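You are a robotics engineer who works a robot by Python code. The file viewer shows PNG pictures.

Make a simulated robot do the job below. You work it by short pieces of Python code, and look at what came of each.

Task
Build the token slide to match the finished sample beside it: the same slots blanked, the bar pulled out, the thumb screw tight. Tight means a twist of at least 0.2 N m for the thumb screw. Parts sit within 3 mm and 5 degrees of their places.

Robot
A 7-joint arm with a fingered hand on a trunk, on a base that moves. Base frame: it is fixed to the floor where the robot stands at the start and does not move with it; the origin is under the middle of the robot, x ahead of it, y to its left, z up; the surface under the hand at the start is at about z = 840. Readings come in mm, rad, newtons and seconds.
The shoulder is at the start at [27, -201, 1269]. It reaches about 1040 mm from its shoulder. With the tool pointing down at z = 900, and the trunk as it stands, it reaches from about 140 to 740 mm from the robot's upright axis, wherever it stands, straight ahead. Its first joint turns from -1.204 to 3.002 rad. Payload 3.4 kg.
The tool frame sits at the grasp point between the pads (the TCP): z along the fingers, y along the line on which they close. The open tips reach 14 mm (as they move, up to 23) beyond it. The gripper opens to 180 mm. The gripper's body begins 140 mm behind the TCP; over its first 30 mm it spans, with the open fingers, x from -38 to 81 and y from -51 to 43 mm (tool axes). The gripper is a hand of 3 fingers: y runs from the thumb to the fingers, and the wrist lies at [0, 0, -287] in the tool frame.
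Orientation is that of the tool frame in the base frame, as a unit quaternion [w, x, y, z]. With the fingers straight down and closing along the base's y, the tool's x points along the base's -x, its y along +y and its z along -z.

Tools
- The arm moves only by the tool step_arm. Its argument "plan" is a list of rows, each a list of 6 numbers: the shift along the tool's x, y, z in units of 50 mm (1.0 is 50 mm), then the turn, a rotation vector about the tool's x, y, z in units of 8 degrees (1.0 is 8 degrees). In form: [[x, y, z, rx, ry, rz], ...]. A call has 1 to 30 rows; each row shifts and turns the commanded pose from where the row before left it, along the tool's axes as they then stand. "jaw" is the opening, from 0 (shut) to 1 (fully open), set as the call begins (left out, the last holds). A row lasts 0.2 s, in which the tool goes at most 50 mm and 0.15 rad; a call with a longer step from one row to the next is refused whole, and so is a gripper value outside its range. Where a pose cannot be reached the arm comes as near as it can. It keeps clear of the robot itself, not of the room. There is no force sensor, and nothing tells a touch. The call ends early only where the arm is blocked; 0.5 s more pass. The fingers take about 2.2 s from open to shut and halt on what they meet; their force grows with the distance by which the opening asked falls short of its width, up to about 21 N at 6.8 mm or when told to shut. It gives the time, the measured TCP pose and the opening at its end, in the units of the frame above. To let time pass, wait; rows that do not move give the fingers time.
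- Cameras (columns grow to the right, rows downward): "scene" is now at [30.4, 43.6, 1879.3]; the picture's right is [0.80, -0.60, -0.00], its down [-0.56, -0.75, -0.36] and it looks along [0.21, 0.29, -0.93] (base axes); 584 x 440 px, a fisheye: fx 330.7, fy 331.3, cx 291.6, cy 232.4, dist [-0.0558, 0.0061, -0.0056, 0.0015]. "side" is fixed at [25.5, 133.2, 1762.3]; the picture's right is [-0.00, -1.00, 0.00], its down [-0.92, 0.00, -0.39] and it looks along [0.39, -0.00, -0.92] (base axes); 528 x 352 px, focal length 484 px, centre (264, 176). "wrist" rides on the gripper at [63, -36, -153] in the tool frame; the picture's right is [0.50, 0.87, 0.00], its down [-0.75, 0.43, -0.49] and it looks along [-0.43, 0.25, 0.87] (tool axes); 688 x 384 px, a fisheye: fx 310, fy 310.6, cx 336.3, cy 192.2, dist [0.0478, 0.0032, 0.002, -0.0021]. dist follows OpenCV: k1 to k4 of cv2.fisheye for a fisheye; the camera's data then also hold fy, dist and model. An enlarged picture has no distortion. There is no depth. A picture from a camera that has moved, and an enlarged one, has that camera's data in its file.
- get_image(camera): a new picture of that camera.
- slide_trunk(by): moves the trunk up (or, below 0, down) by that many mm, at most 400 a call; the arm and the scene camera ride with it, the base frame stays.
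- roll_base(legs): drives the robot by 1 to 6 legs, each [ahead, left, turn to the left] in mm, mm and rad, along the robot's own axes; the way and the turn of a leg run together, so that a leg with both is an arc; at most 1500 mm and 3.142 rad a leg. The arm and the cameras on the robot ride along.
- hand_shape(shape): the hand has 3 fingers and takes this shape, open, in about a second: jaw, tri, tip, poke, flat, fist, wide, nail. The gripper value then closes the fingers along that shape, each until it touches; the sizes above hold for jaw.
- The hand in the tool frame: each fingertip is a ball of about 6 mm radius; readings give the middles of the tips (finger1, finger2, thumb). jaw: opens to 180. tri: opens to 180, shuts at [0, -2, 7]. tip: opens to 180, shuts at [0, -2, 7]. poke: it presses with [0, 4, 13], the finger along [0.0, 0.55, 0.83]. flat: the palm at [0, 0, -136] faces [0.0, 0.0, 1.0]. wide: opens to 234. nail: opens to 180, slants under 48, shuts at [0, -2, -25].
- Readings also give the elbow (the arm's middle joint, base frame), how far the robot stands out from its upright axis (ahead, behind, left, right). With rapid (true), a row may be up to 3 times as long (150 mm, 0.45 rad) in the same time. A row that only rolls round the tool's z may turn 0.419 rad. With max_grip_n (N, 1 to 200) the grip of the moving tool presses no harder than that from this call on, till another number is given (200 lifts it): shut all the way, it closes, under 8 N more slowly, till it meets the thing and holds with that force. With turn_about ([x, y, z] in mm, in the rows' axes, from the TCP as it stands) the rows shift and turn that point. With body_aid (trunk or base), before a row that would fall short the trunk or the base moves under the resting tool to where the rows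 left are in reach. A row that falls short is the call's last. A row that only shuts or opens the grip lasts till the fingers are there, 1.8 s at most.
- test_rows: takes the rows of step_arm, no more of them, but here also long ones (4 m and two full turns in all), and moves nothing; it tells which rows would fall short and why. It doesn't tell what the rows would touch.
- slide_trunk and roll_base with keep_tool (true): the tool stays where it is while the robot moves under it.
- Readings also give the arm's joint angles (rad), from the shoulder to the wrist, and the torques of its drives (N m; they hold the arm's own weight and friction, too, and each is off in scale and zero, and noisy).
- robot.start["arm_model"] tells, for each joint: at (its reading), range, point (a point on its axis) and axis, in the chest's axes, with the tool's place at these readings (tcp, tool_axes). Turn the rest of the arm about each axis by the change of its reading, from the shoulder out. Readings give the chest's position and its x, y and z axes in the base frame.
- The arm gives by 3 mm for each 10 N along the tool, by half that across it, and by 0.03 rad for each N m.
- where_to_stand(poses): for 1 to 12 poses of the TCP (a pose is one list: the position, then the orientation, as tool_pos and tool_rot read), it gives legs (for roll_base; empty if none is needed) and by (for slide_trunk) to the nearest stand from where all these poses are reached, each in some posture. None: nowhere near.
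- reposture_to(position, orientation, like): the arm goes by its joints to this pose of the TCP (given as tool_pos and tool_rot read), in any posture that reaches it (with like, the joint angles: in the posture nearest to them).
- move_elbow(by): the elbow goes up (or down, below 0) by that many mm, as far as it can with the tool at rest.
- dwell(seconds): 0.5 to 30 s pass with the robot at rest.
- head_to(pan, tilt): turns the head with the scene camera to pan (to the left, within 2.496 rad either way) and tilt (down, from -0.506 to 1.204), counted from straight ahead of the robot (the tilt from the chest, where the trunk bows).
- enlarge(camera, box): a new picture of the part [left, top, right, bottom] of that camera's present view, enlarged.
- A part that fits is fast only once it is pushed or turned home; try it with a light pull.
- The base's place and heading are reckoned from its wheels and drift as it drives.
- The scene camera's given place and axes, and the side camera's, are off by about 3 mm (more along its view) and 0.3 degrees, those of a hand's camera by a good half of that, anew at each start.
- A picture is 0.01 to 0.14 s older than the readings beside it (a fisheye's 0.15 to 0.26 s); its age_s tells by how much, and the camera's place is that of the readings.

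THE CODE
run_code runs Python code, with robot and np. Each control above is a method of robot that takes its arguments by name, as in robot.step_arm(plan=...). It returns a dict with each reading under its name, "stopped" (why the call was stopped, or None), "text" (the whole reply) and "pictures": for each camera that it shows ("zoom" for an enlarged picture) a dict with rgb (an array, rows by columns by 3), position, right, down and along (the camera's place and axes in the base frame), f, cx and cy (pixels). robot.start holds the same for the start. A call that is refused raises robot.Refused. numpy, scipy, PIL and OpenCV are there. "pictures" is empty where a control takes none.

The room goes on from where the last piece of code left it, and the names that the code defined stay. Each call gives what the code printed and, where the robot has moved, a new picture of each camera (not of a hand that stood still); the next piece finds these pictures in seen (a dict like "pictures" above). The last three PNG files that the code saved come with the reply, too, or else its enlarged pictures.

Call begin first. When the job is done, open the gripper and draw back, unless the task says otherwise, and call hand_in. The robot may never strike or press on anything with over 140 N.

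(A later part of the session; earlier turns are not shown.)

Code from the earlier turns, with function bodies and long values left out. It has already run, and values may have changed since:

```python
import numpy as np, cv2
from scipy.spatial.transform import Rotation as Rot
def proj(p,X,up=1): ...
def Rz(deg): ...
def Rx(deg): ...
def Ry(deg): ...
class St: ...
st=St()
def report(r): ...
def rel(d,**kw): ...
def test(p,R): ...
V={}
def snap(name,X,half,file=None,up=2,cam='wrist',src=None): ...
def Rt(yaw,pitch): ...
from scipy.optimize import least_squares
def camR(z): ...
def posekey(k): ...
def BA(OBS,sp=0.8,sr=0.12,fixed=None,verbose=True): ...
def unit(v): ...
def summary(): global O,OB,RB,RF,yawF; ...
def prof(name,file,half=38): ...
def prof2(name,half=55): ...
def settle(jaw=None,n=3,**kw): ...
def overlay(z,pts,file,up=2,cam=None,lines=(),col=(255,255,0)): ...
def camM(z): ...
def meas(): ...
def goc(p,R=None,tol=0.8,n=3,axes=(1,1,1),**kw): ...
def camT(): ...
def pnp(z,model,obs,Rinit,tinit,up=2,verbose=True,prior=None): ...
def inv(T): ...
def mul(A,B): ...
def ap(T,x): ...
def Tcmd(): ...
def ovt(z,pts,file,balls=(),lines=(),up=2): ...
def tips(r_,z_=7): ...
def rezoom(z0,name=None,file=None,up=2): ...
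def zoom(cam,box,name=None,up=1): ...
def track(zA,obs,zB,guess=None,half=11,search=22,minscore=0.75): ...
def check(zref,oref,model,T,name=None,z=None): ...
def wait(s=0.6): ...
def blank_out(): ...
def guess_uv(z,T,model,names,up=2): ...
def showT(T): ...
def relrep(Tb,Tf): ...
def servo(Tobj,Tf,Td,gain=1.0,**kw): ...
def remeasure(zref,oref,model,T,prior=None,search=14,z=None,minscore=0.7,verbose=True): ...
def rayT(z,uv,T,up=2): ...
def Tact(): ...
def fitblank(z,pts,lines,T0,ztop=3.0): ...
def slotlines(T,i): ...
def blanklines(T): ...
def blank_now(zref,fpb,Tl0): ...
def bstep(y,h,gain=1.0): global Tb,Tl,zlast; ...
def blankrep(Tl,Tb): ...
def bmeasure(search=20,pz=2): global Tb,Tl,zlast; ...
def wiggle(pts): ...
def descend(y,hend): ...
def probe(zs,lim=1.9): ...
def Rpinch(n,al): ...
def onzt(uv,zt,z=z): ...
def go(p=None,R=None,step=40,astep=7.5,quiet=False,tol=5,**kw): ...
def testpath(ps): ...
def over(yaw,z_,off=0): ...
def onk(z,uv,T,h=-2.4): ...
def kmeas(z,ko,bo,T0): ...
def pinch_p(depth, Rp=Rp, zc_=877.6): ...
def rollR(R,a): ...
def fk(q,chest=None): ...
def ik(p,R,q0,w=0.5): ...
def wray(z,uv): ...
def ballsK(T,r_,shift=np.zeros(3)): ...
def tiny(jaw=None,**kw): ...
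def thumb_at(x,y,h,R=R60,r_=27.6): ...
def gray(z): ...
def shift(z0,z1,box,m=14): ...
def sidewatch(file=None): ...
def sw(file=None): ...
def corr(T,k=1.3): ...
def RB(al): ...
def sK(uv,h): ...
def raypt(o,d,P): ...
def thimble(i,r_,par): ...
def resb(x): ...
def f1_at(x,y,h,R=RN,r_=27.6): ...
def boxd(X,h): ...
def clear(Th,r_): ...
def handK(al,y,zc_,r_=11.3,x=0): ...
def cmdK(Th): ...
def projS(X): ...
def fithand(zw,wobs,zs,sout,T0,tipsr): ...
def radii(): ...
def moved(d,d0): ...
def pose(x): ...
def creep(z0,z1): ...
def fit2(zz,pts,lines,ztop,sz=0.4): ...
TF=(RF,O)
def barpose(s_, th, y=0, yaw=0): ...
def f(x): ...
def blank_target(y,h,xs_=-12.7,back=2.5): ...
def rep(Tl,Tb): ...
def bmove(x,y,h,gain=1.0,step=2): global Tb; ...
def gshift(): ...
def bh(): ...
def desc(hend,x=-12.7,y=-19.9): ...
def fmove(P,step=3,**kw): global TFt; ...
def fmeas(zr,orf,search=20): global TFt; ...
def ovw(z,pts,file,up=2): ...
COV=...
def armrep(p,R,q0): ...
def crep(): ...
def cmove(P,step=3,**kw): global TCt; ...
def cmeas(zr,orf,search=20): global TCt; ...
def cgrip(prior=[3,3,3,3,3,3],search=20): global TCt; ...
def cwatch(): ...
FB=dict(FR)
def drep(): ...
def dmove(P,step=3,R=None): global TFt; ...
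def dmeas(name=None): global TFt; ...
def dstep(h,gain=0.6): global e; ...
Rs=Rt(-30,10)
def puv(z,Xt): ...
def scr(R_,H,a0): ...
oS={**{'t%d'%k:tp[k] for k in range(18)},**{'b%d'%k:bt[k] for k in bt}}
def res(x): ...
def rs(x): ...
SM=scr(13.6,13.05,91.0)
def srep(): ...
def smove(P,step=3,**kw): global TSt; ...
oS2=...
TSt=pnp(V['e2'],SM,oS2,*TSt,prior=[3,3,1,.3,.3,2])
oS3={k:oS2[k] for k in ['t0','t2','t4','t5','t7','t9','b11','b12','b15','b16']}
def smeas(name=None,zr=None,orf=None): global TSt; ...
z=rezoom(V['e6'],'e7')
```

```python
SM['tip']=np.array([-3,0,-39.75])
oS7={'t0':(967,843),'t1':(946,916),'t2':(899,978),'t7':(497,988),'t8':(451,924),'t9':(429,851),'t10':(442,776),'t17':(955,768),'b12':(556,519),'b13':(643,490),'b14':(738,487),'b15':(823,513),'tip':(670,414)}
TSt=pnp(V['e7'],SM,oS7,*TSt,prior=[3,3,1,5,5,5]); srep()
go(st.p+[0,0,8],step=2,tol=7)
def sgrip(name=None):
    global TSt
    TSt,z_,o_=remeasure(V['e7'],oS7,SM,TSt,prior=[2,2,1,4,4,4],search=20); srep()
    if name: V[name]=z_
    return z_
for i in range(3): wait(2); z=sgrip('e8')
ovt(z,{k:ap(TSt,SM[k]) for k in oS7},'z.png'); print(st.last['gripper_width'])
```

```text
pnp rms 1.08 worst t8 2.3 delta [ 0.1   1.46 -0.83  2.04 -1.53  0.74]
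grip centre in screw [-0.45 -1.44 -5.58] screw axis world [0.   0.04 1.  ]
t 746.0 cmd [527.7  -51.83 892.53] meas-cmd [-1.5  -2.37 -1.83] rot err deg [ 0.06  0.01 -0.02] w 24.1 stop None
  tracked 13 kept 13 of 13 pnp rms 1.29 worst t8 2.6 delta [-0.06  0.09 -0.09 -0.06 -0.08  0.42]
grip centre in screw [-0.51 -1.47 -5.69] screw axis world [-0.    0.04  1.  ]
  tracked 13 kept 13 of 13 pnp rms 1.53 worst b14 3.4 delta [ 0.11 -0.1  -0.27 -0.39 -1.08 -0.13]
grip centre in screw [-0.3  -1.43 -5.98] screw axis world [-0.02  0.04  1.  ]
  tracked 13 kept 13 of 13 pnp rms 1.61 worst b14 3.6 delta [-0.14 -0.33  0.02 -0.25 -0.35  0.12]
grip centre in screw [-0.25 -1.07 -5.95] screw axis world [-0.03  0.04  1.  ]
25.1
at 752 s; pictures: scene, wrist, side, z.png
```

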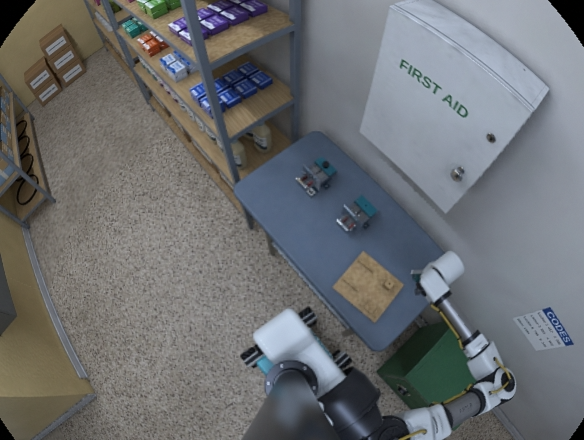

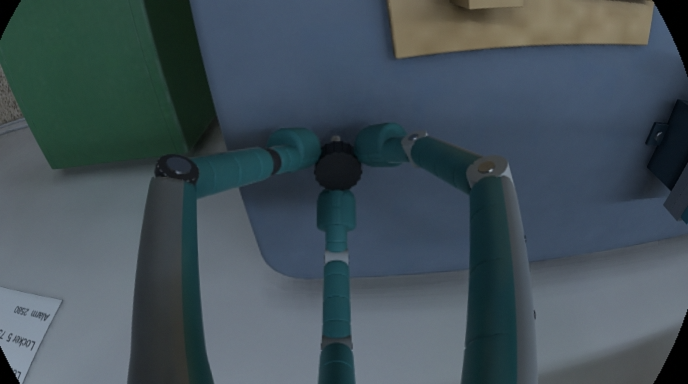

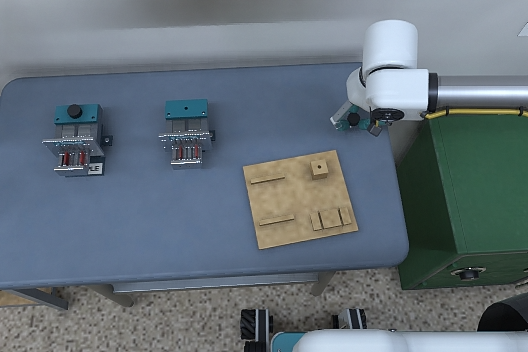

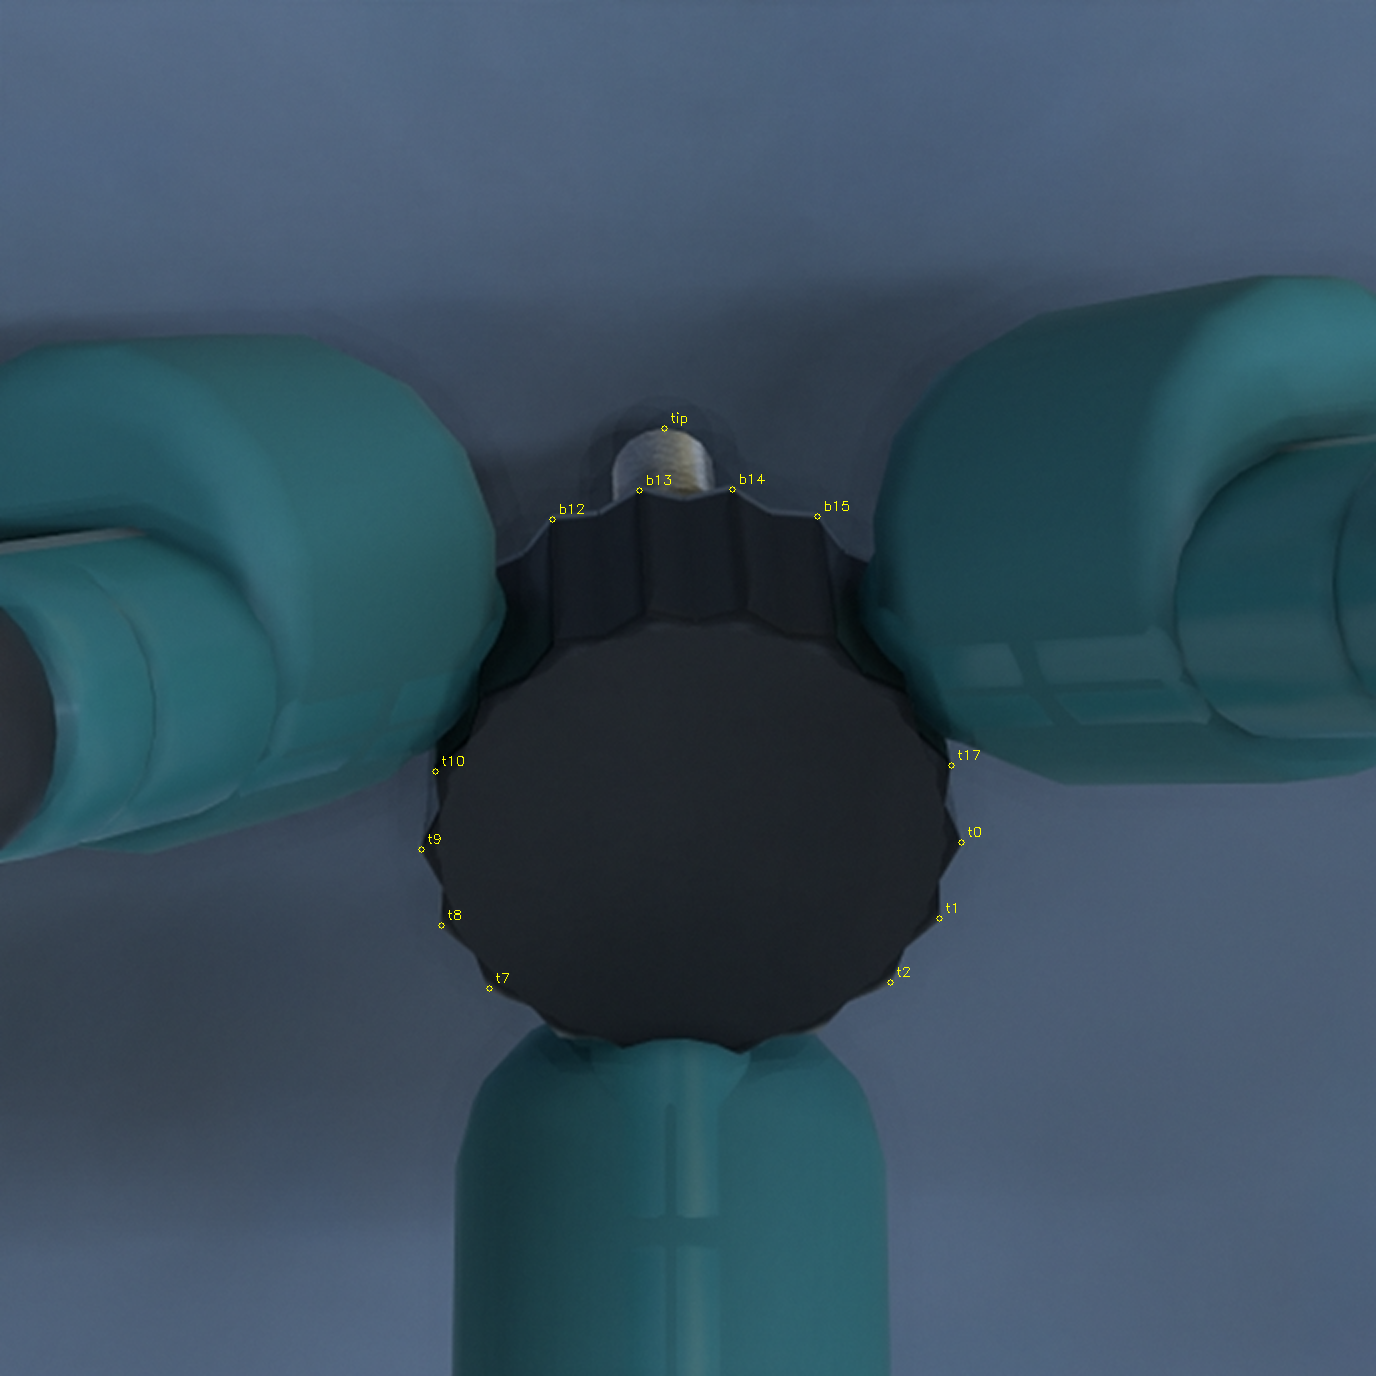

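```python
go(st.p+[0,0,15],step=4,tol=7); z=sgrip()
for i in range(2): wait(1.5); z=sgrip('e9')
ovt(z,{k:ap(TSt,SM[k]) for k in oS7},'z.png'); print(st.last['gripper_width'])
```

```text
t 753.1 cmd [527.7  -51.83 907.53] meas-cmd [-1.   -1.97 -3.53] rot err deg [ 0.06  0.01 -0.02] w 25.1 stop None
  tracked 12 kept 11 of 13 pnp rms 1.41 worst b15 4.4 delta [-0.12  0.17  0.33 -1.37  0.33 -0.51]
grip centre in screw [-0.5  -1.16 -5.63] screw axis world [-0.04  0.02  1.  ]
  tracked 12 kept 10 of 13 pnp rms 0.81 worst t9 2.3 delta [ 0.   -0.6   0.13 -0.54  0.   -0.25]
grip centre in screw [-0.23 -0.63 -5.44] screw axis world [-0.04  0.01  1.  ]
  tracked 12 kept 12 of 13 pnp rms 1.67 worst b15 4.1 delta [-0.18  0.16 -0.09  0.68  1.04  1.48]
grip centre in screw [-0.46 -0.64 -5.53] screw axis world [-0.02  0.01  1.  ]
23.4
at 756 s; pictures: scene, wrist, side, z.png
```

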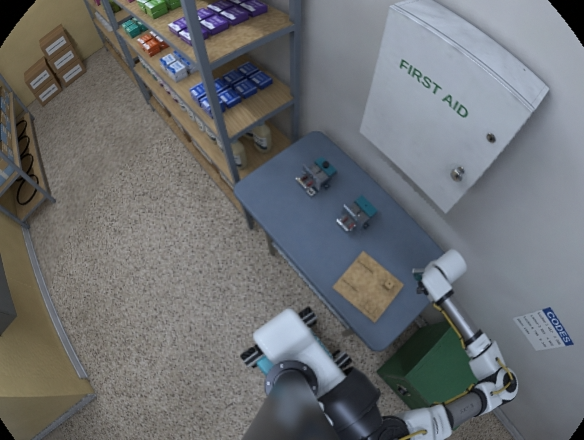

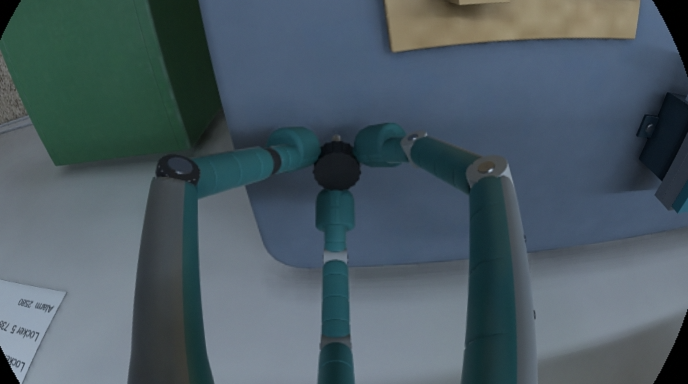

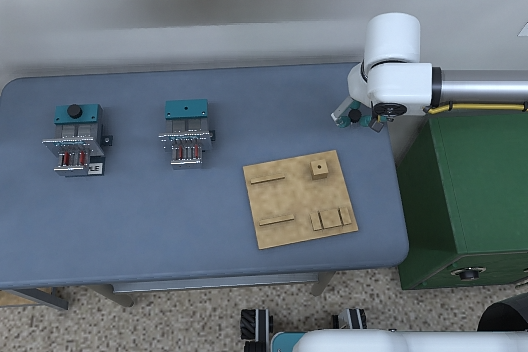

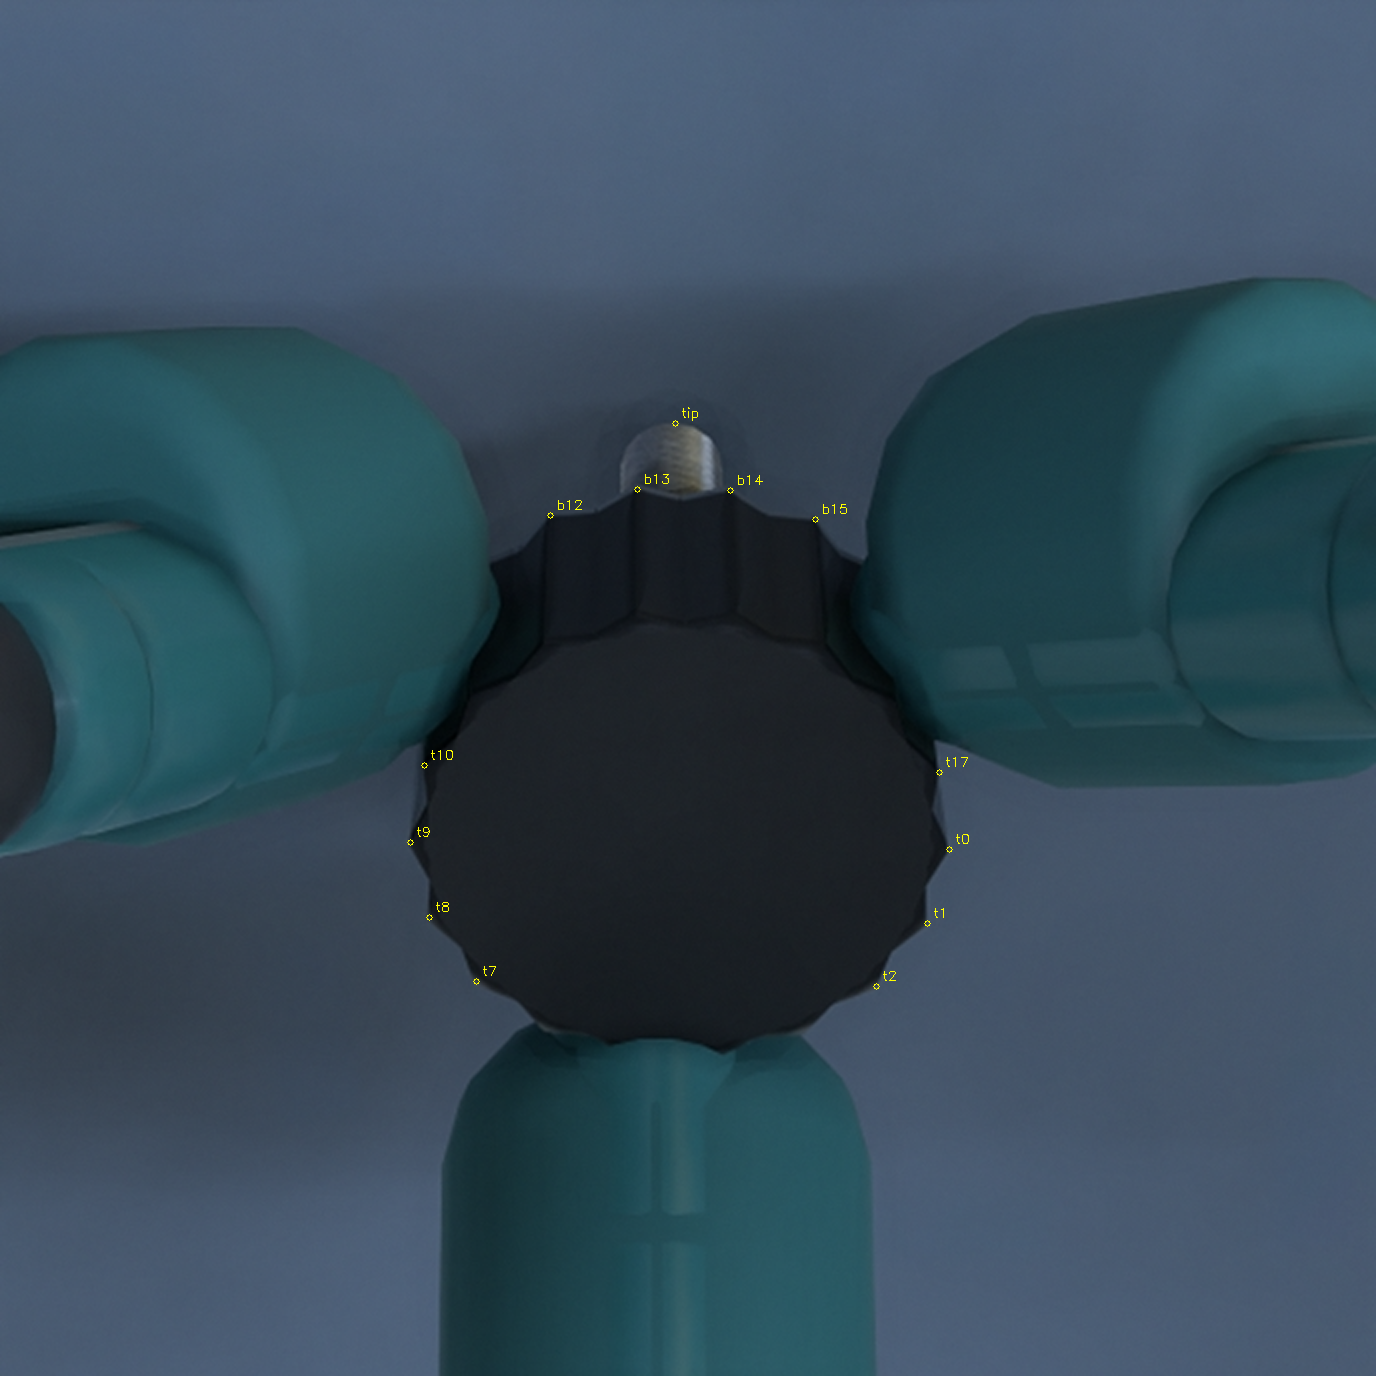

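```python
bias=np.array([-2.0,-2.0,-1.8])
Hc=ap(TF,[74.8,0,21.9])   # cover hole, top face
tipt=ap(TSt,[0,0,-40.5]); pT=Hc+[0,0,16]-Rs@tipt-bias; print(pT)
print(testpath([([515,-50,990],Rs),([515,270,990],Rs),(pT,Rs),(pT-[0,0,45],Rs)]))
go([515,-50,990],Rs,step=12,tol=7); go([520,275,990],Rs,step=16,tol=7); print(st.last['joint angles'])
go(pT,Rs,step=6,tol=7); wait(0.8)
z=sgrip('g0'); 
z=snap('g1',ap(Tact(),[0,0,35]),100,'z.png',2)
zz=snap('g1s',Hc+[0,0,15],22,'s.png',2,'side')
```

```text
[532.56 291.76 976.67]
every row is in reach
fingertips at the last pose, as now bent (base frame): [[524.0, 305.0, 922.0], [550.0, 288.0, 926.0], [524.0, 275.0, 922.0]]
t 757.9 cmd [515. -50. 990.] meas-cmd [-2.  -2.  -3.1] rot err deg [-0.03  0.04 -0.25] w 24.2 stop None
t 762.6 cmd [520. 275. 990.] meas-cmd [-0.6 -2.5  0. ] rot err deg [ 0.28 -0.05 -0.  ] w 22.8 stop None
[1.346, -0.218, -1.621, 1.368, 1.176, -1.529, 0.562]
t 764.1 cmd [532.56 291.76 976.67] meas-cmd [-0.86 -3.36 -1.07] rot err deg [ 0.22  0.09 -0.23] w 23.1 stop None
  tracked 13 kept 13 of 13 pnp rms 1.59 worst t7 3.5 delta [ 0.35  0.64  0.07  0.48 -1.13 -1.06]
grip centre in screw [-0.45 -1.44 -5.53] screw axis world [-0.03  0.03  1.  ]
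at 765 s; pictures: scene, wrist, side, z.png, s.png
```

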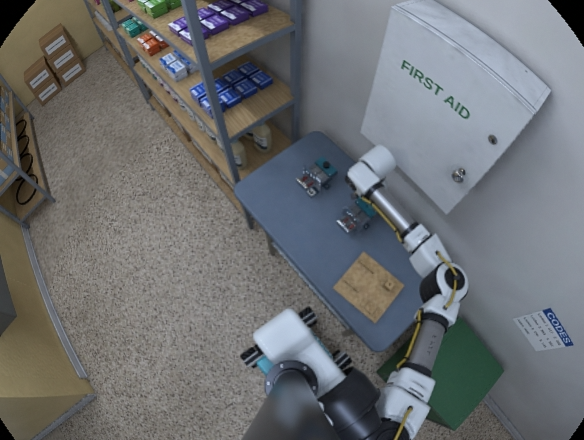

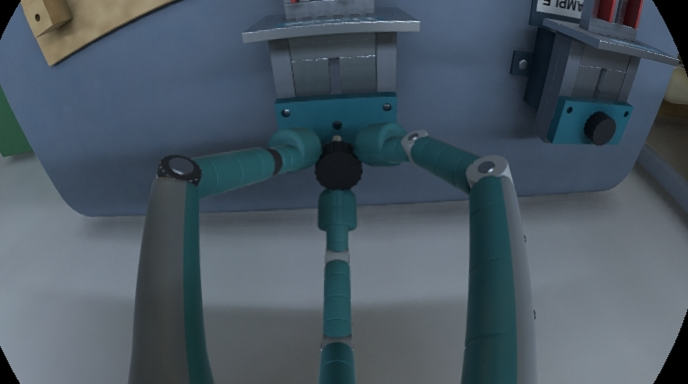

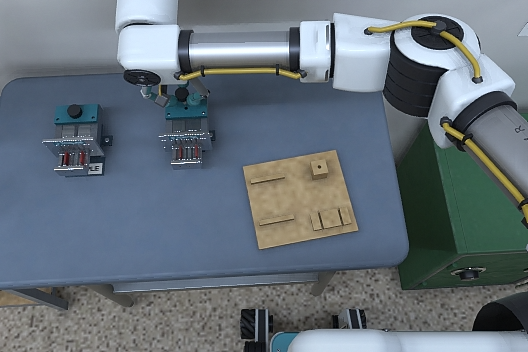

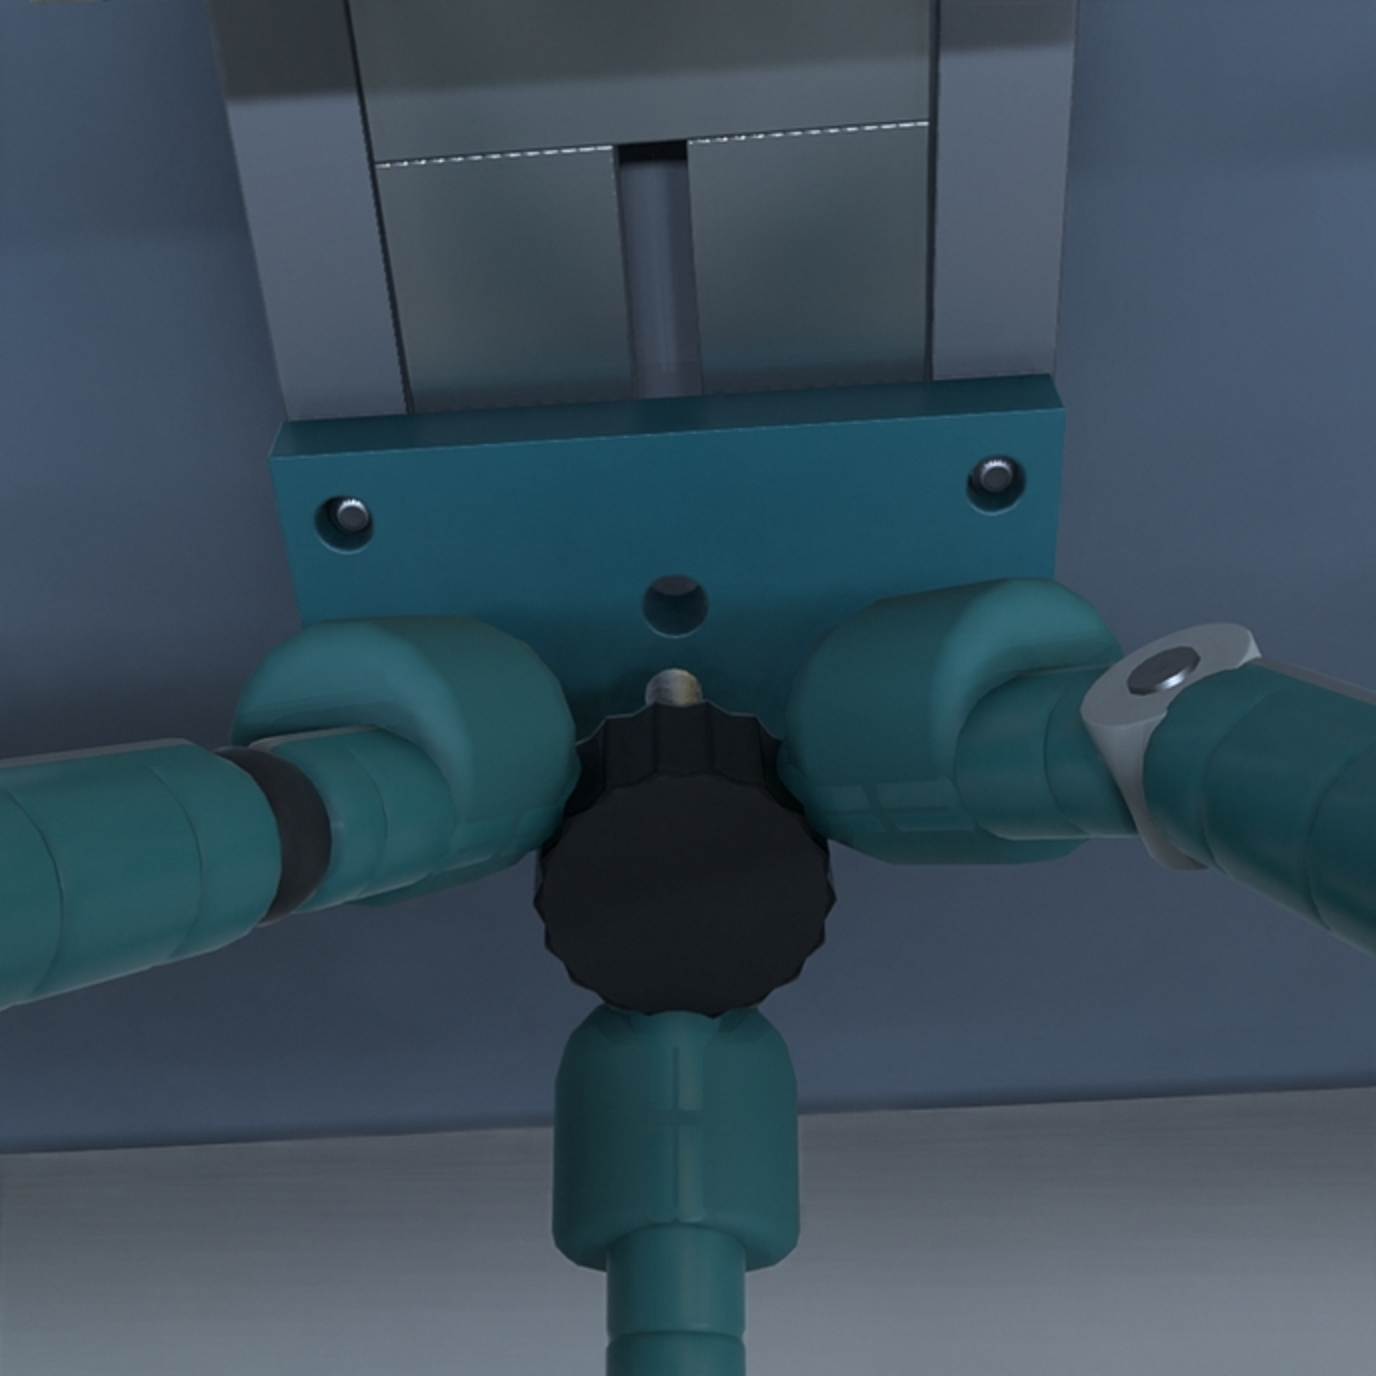

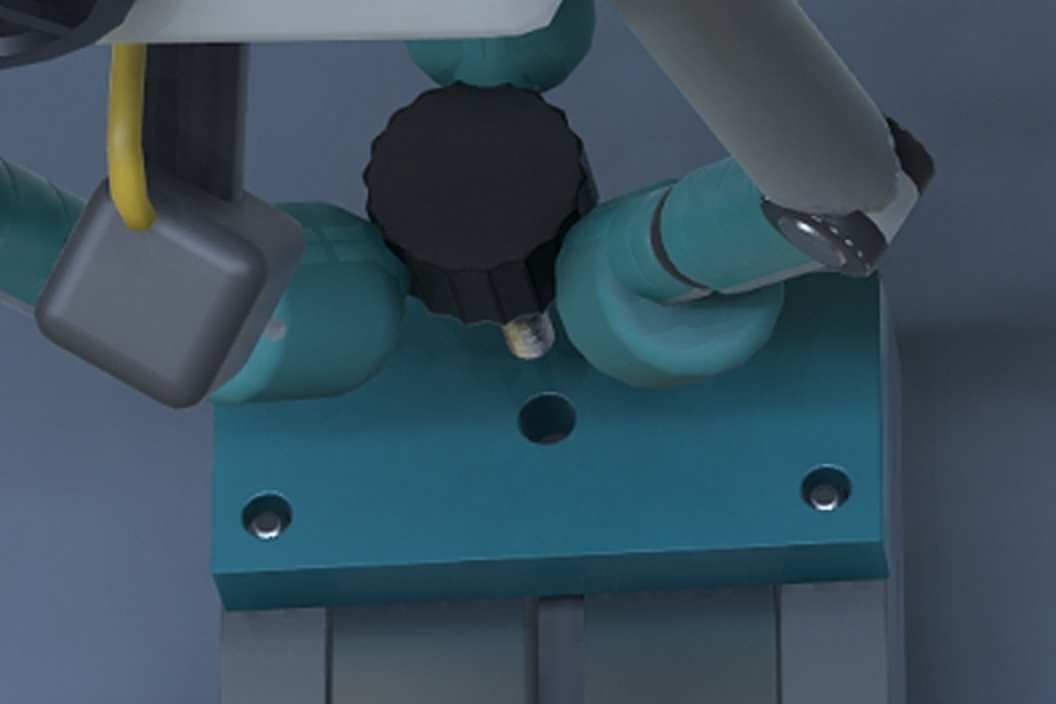

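```python
oG={'fR':(270,457),'fL':(1065,408),'fR0':(288,422),'fL0':(1049,374),'hR':(344,522),'hL':(995,483),'hM':(675,604)}
oGF={'s2L':(376,165),'s2R':(929,123),'g2L':(613,146),'g2R':(688,141),'pinR':(351,515),'pinL':(995,472)}
Ta=Tact(); TCt=pnp(V['g1'],COV,oG,*mul(inv(Ta),mul(TF,(np.eye(3),np.array([74.8,0,21.9])))),prior=[4,4,4,.3,.3,1])
TFt=pnp(V['g1'],FB,oGF,*mul(inv(Ta),TF),prior=[4,4,4,.3,.3,1])
T=mul(inv(TFt),TCt); print('cover in frame',T[1],Rot.from_matrix(T[0]).as_rotvec(degrees=True))
def grep():
    T=mul(inv(TCt),TSt); tip=ap(T,[0,0,-40]); print('tip in cover',tip.round(2),'axis',np.degrees(T[0][:2,2]).round(2)); return tip,T[0][:,2]
grep()
zs=V['g1s']; oc={'fL':(213,572),'fR':(880,541),'fL0':(225,609),'fR0':(889,577),'hL':(266,515),'hR':(825,487),'hM':(547,418),'bR':(880,272)}
def rs(x): return np.concatenate([np.array(proj(zs,x[:3]+Rz(x[3])@COV[k],2))-oc[k] for k in oc])
s2=least_squares(rs,[533,290,917,3.6]); print('side cover',s2.x,np.abs(rs(s2.x)).max()); TCs=(Rz(s2.x[3]),s2.x[:3])
T=mul(TCs,mul(inv(TCt),TSt)); ovw(zs,{'top':T[1],'tipc':ap(T,[0,0,-39.75]),'n':ap(T,[-2.9,-0.9,-39.75]),'t0':ap(T,SM['t0']),'t9':ap(T,SM['t9']),'t4':ap(T,SM['t4']),'b13':ap(T,SM['b13'])},'s.png')
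```

```text
pnp rms 1.38 worst fR0 4.1 delta [ 1.24 -0.13  0.47 -0.07 -0.02  0.02]
pnp rms 1.16 worst g2L 2.1 delta [ 1.61  0.05  0.02  0.15 -0.11 -0.08]
cover in frame [75.08 -0.42 21.5 ] [ 0.25 -0.05 -0.06]
tip in cover [ 1.48 -0.45 17.14] axis [-1.61  1.61]
side cover [535.04 290.47 913.18   2.99] 2.3240497799731656
at 765 s; pictures: s.png
```

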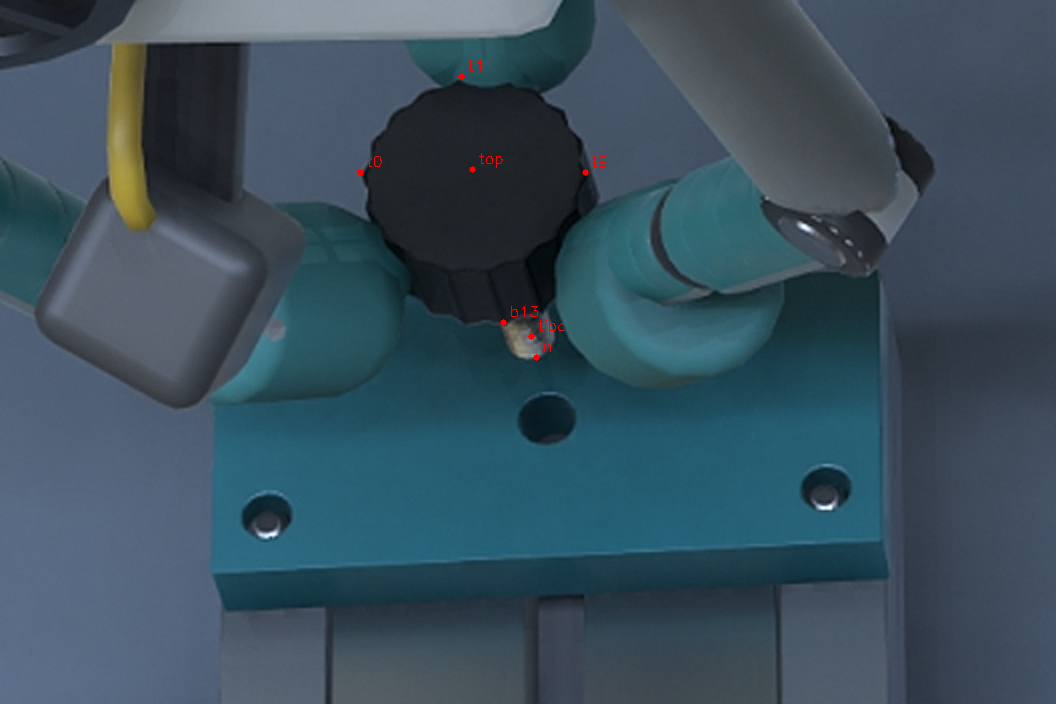

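```python
oGt={k:oG[k] for k in ['fR','fL','hR','hL','fR0','fL0']}
def gmove(P,step=2,dR=None,**kw):
    """bring the screw tip to cover point P; dR: extra world rotation about the tip"""
    global TCt
    T0=(st.R.copy(),st.p.copy()); tipt=ap(TSt,[0,0,-40]); Pw=ap(T0,ap(TCt,np.array(P,float)))
    R=st.R if dR is None else dR@st.R
    go(Pw-R@tipt,R,step=step,astep=1.5,quiet=True,tol=7,**kw); TCt=mul(inv((st.R,st.p)),mul(T0,TCt))
def gmeas(name=None,screw=True):
    global TCt,TSt
    wait(0.6); TCt,z_,o_=remeasure(V['g1'],oGt,COV,TCt,prior=[2,2,0.7,.1,.1,.2],search=16)
    if screw: TSt,z2_,o2_=remeasure(V['e7'],oS7,SM,TSt,prior=[2,2,.4,3,3,3],search=20); V['gs']=z2_
    if name: V[name]=z_
    return grep()
gmove([0,0,8],3,dR=Rx(1.1)@Ry(1.0)); tip,ax=gmeas()
gmove([tip[0]*0.3,tip[1]*0.3,2.5],2); tip,ax=gmeas('g2')
ovt(V['gs'],{**{k:ap(TSt,SM[k]) for k in oS7},'H':ap(TCt,[0,0,0]),'Hn':ap(TCt,[-3.75,0,0])},'z.png')
zz=snap('g2s',Hc+[0,0,15],22,'s.png',2,'side'); print(st.last['joint angles'])
```

```text
tracked 6 kept 6 of 6 pnp rms 1.64 worst fR0 4.7 delta [ 0.65 -0.38 -0.12 -0.02  0.01  0.18]
  tracked 13 kept 13 of 13 pnp rms 1.58 worst b14 3.7 delta [-0.05 -0.12  0.03  0.06 -0.13  0.69]
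tip in cover [ 0.78 -0.16  7.97] axis [-0.74  0.52]
  tracked 6 kept 6 of 6 pnp rms 1.62 worst hR 4.1 delta [ 0.15 -0.01 -0.12 -0.01  0.    0.04]
  tracked 12 kept 11 of 13 pnp rms 1.1 worst t7 2.8 delta [-0.23  0.11 -0.06 -0.64  0.83  0.42]
tip in cover [0.43 0.47 2.48] axis [-0.4  -0.51]
[1.306, -0.281, -1.642, 1.223, 1.164, -1.47, 0.496]
at 768 s; pictures: scene, wrist, side, z.png, s.png
```

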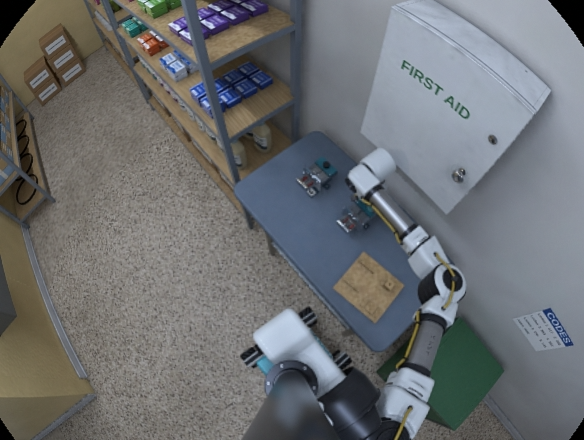

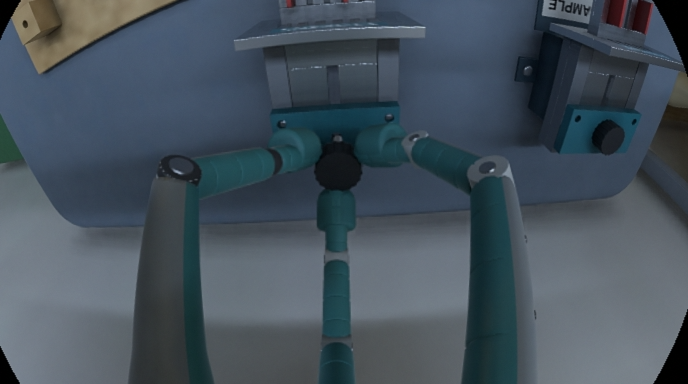

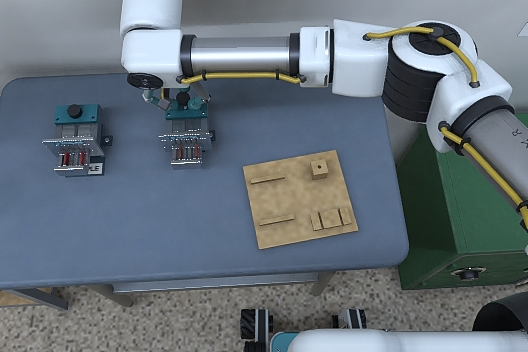

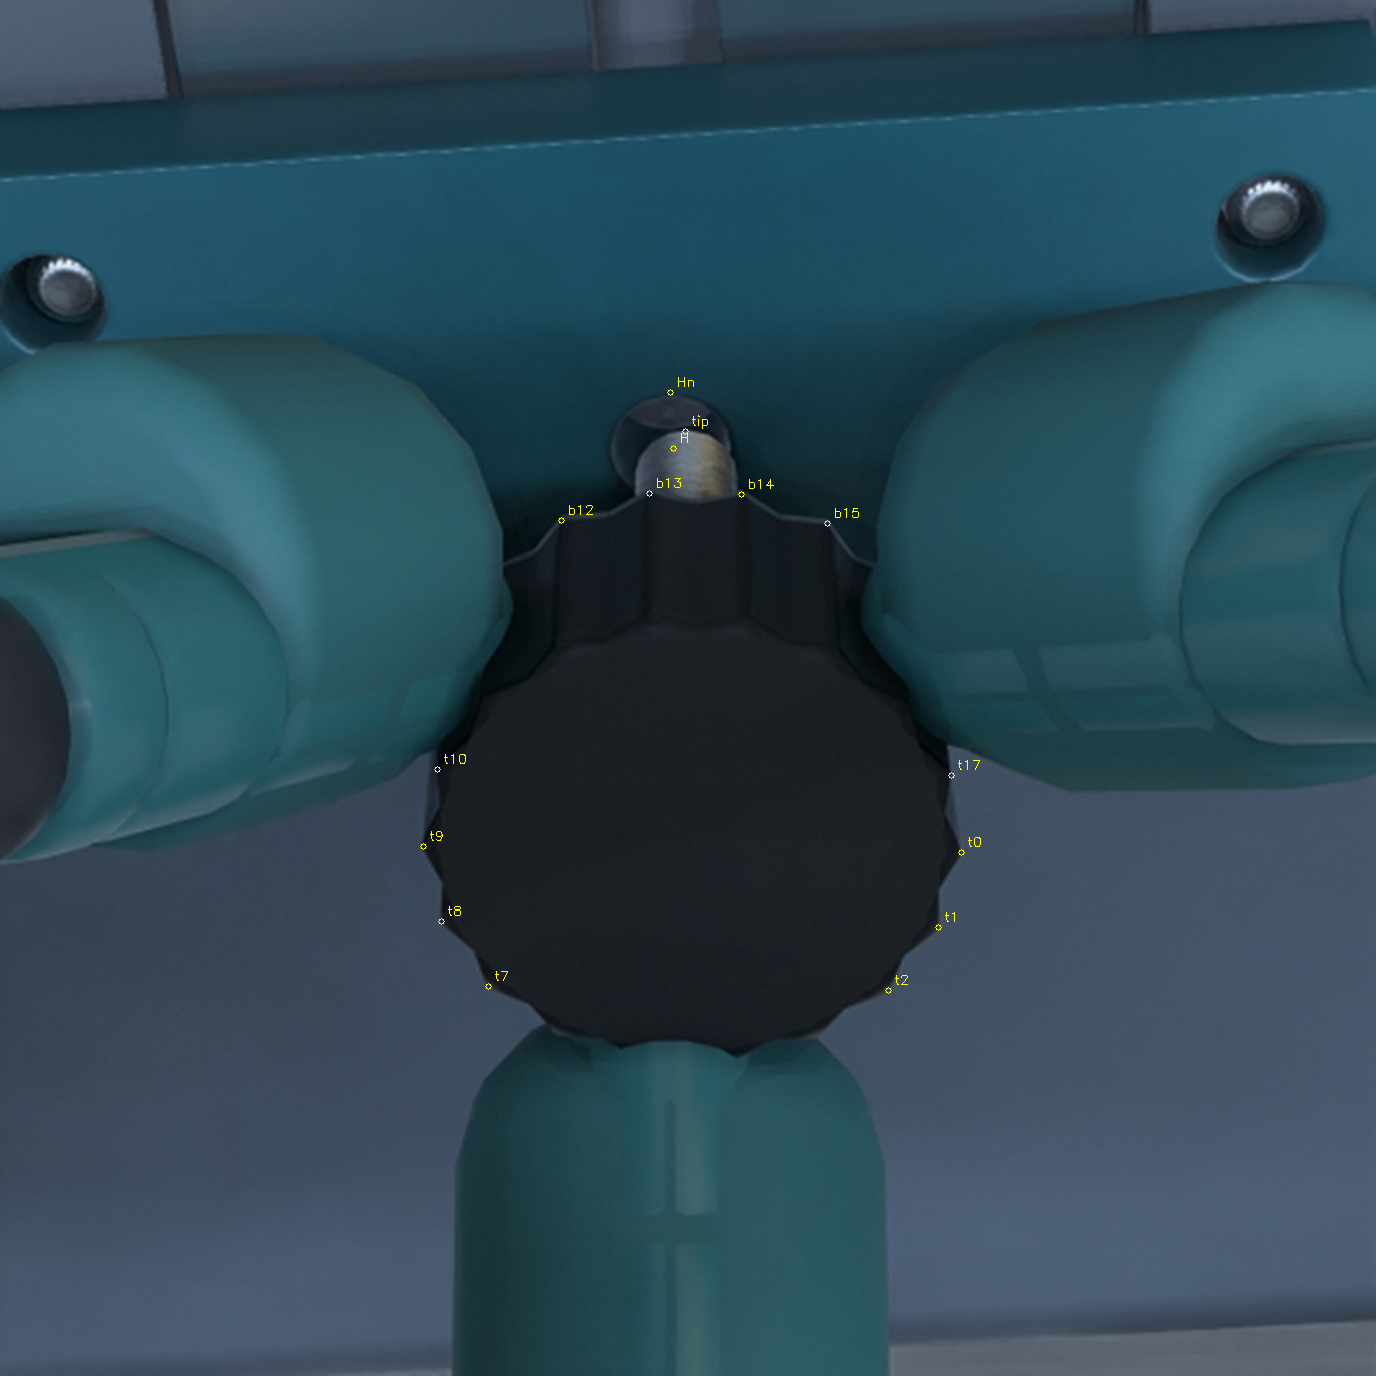

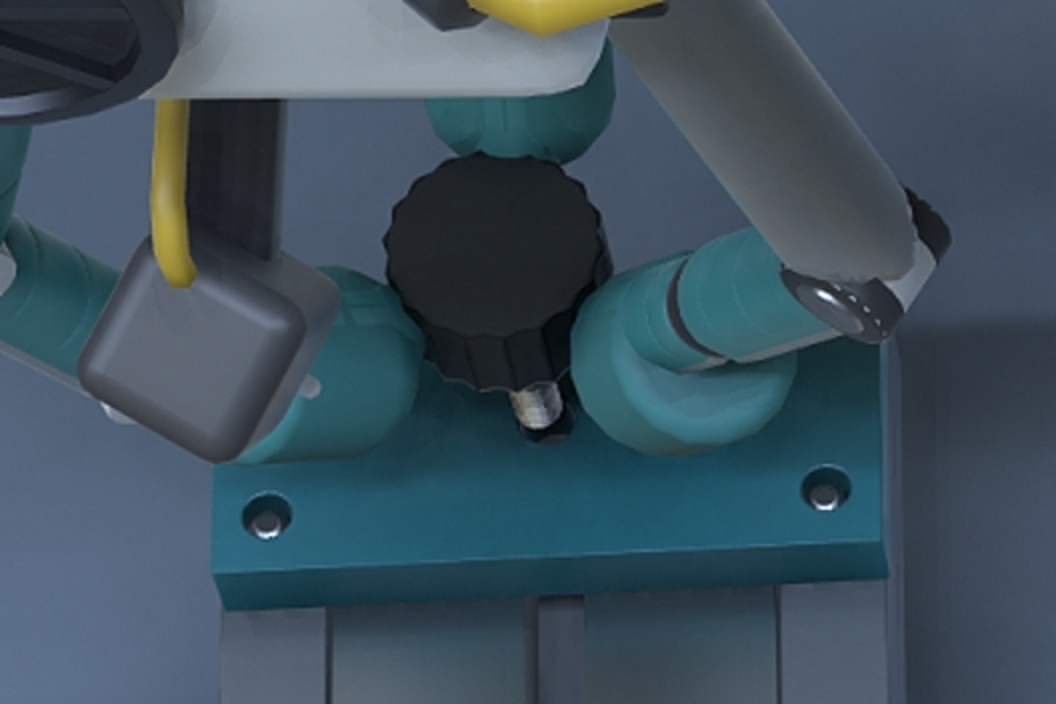

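```python
gmove([0.05,-0.1,1.2],1); tip,ax=gmeas('g3')
for i in range(3):
    if np.hypot(tip[0],tip[1]+0.15)>0.45: gmove([tip[0]*0.4,tip[1]*0.4-0.1,1.0],1); tip,ax=gmeas('g3')
if np.hypot(tip[0],tip[1]+0.15)<=0.6: gmove([tip[0]*0.6,tip[1]*0.6-0.05,-2],1); tip,ax=gmeas('g4')
ovt(V['gs'],{**{k:ap(TSt,SM[k]) for k in oS7},'H':ap(TCt,[0,0,0]),'Hn':ap(TCt,[-3.75,0,0])},'z.png')
zz=snap('g2s',Hc+[0,0,15],22,'s.png',2,'side'); print(st.last['joint torques'])
```

```text
tracked 6 kept 6 of 6 pnp rms 1.61 worst fR0 4.4 delta [-0.23 -0.18 -0.05 -0.01  0.   -0.  ]
  tracked 13 kept 11 of 13 pnp rms 1.03 worst t7 2.4 delta [ 0.01  0.    0.04  0.01 -0.    0.02]
tip in cover [-0.03  0.18  1.09] axis [-0.39 -0.49]
  tracked 6 kept 6 of 6 pnp rms 1.65 worst fR0 4.2 delta [ 0.12 -0.56  0.66 -0.01  0.   -0.  ]
  tracked 11 kept 10 of 13 pnp rms 1.61 worst t10 3.9 delta [ 0.09  0.27 -0.11  2.07 -1.07 -0.28]
tip in cover [ 0.19 -0.67 -1.18] axis [-0.13  1.85]
[25.02, -3.63, 8.38, 1.87, -1.06, 0.1, 0.08]
at 771 s; pictures: scene, wrist, side, z.png, s.png
```

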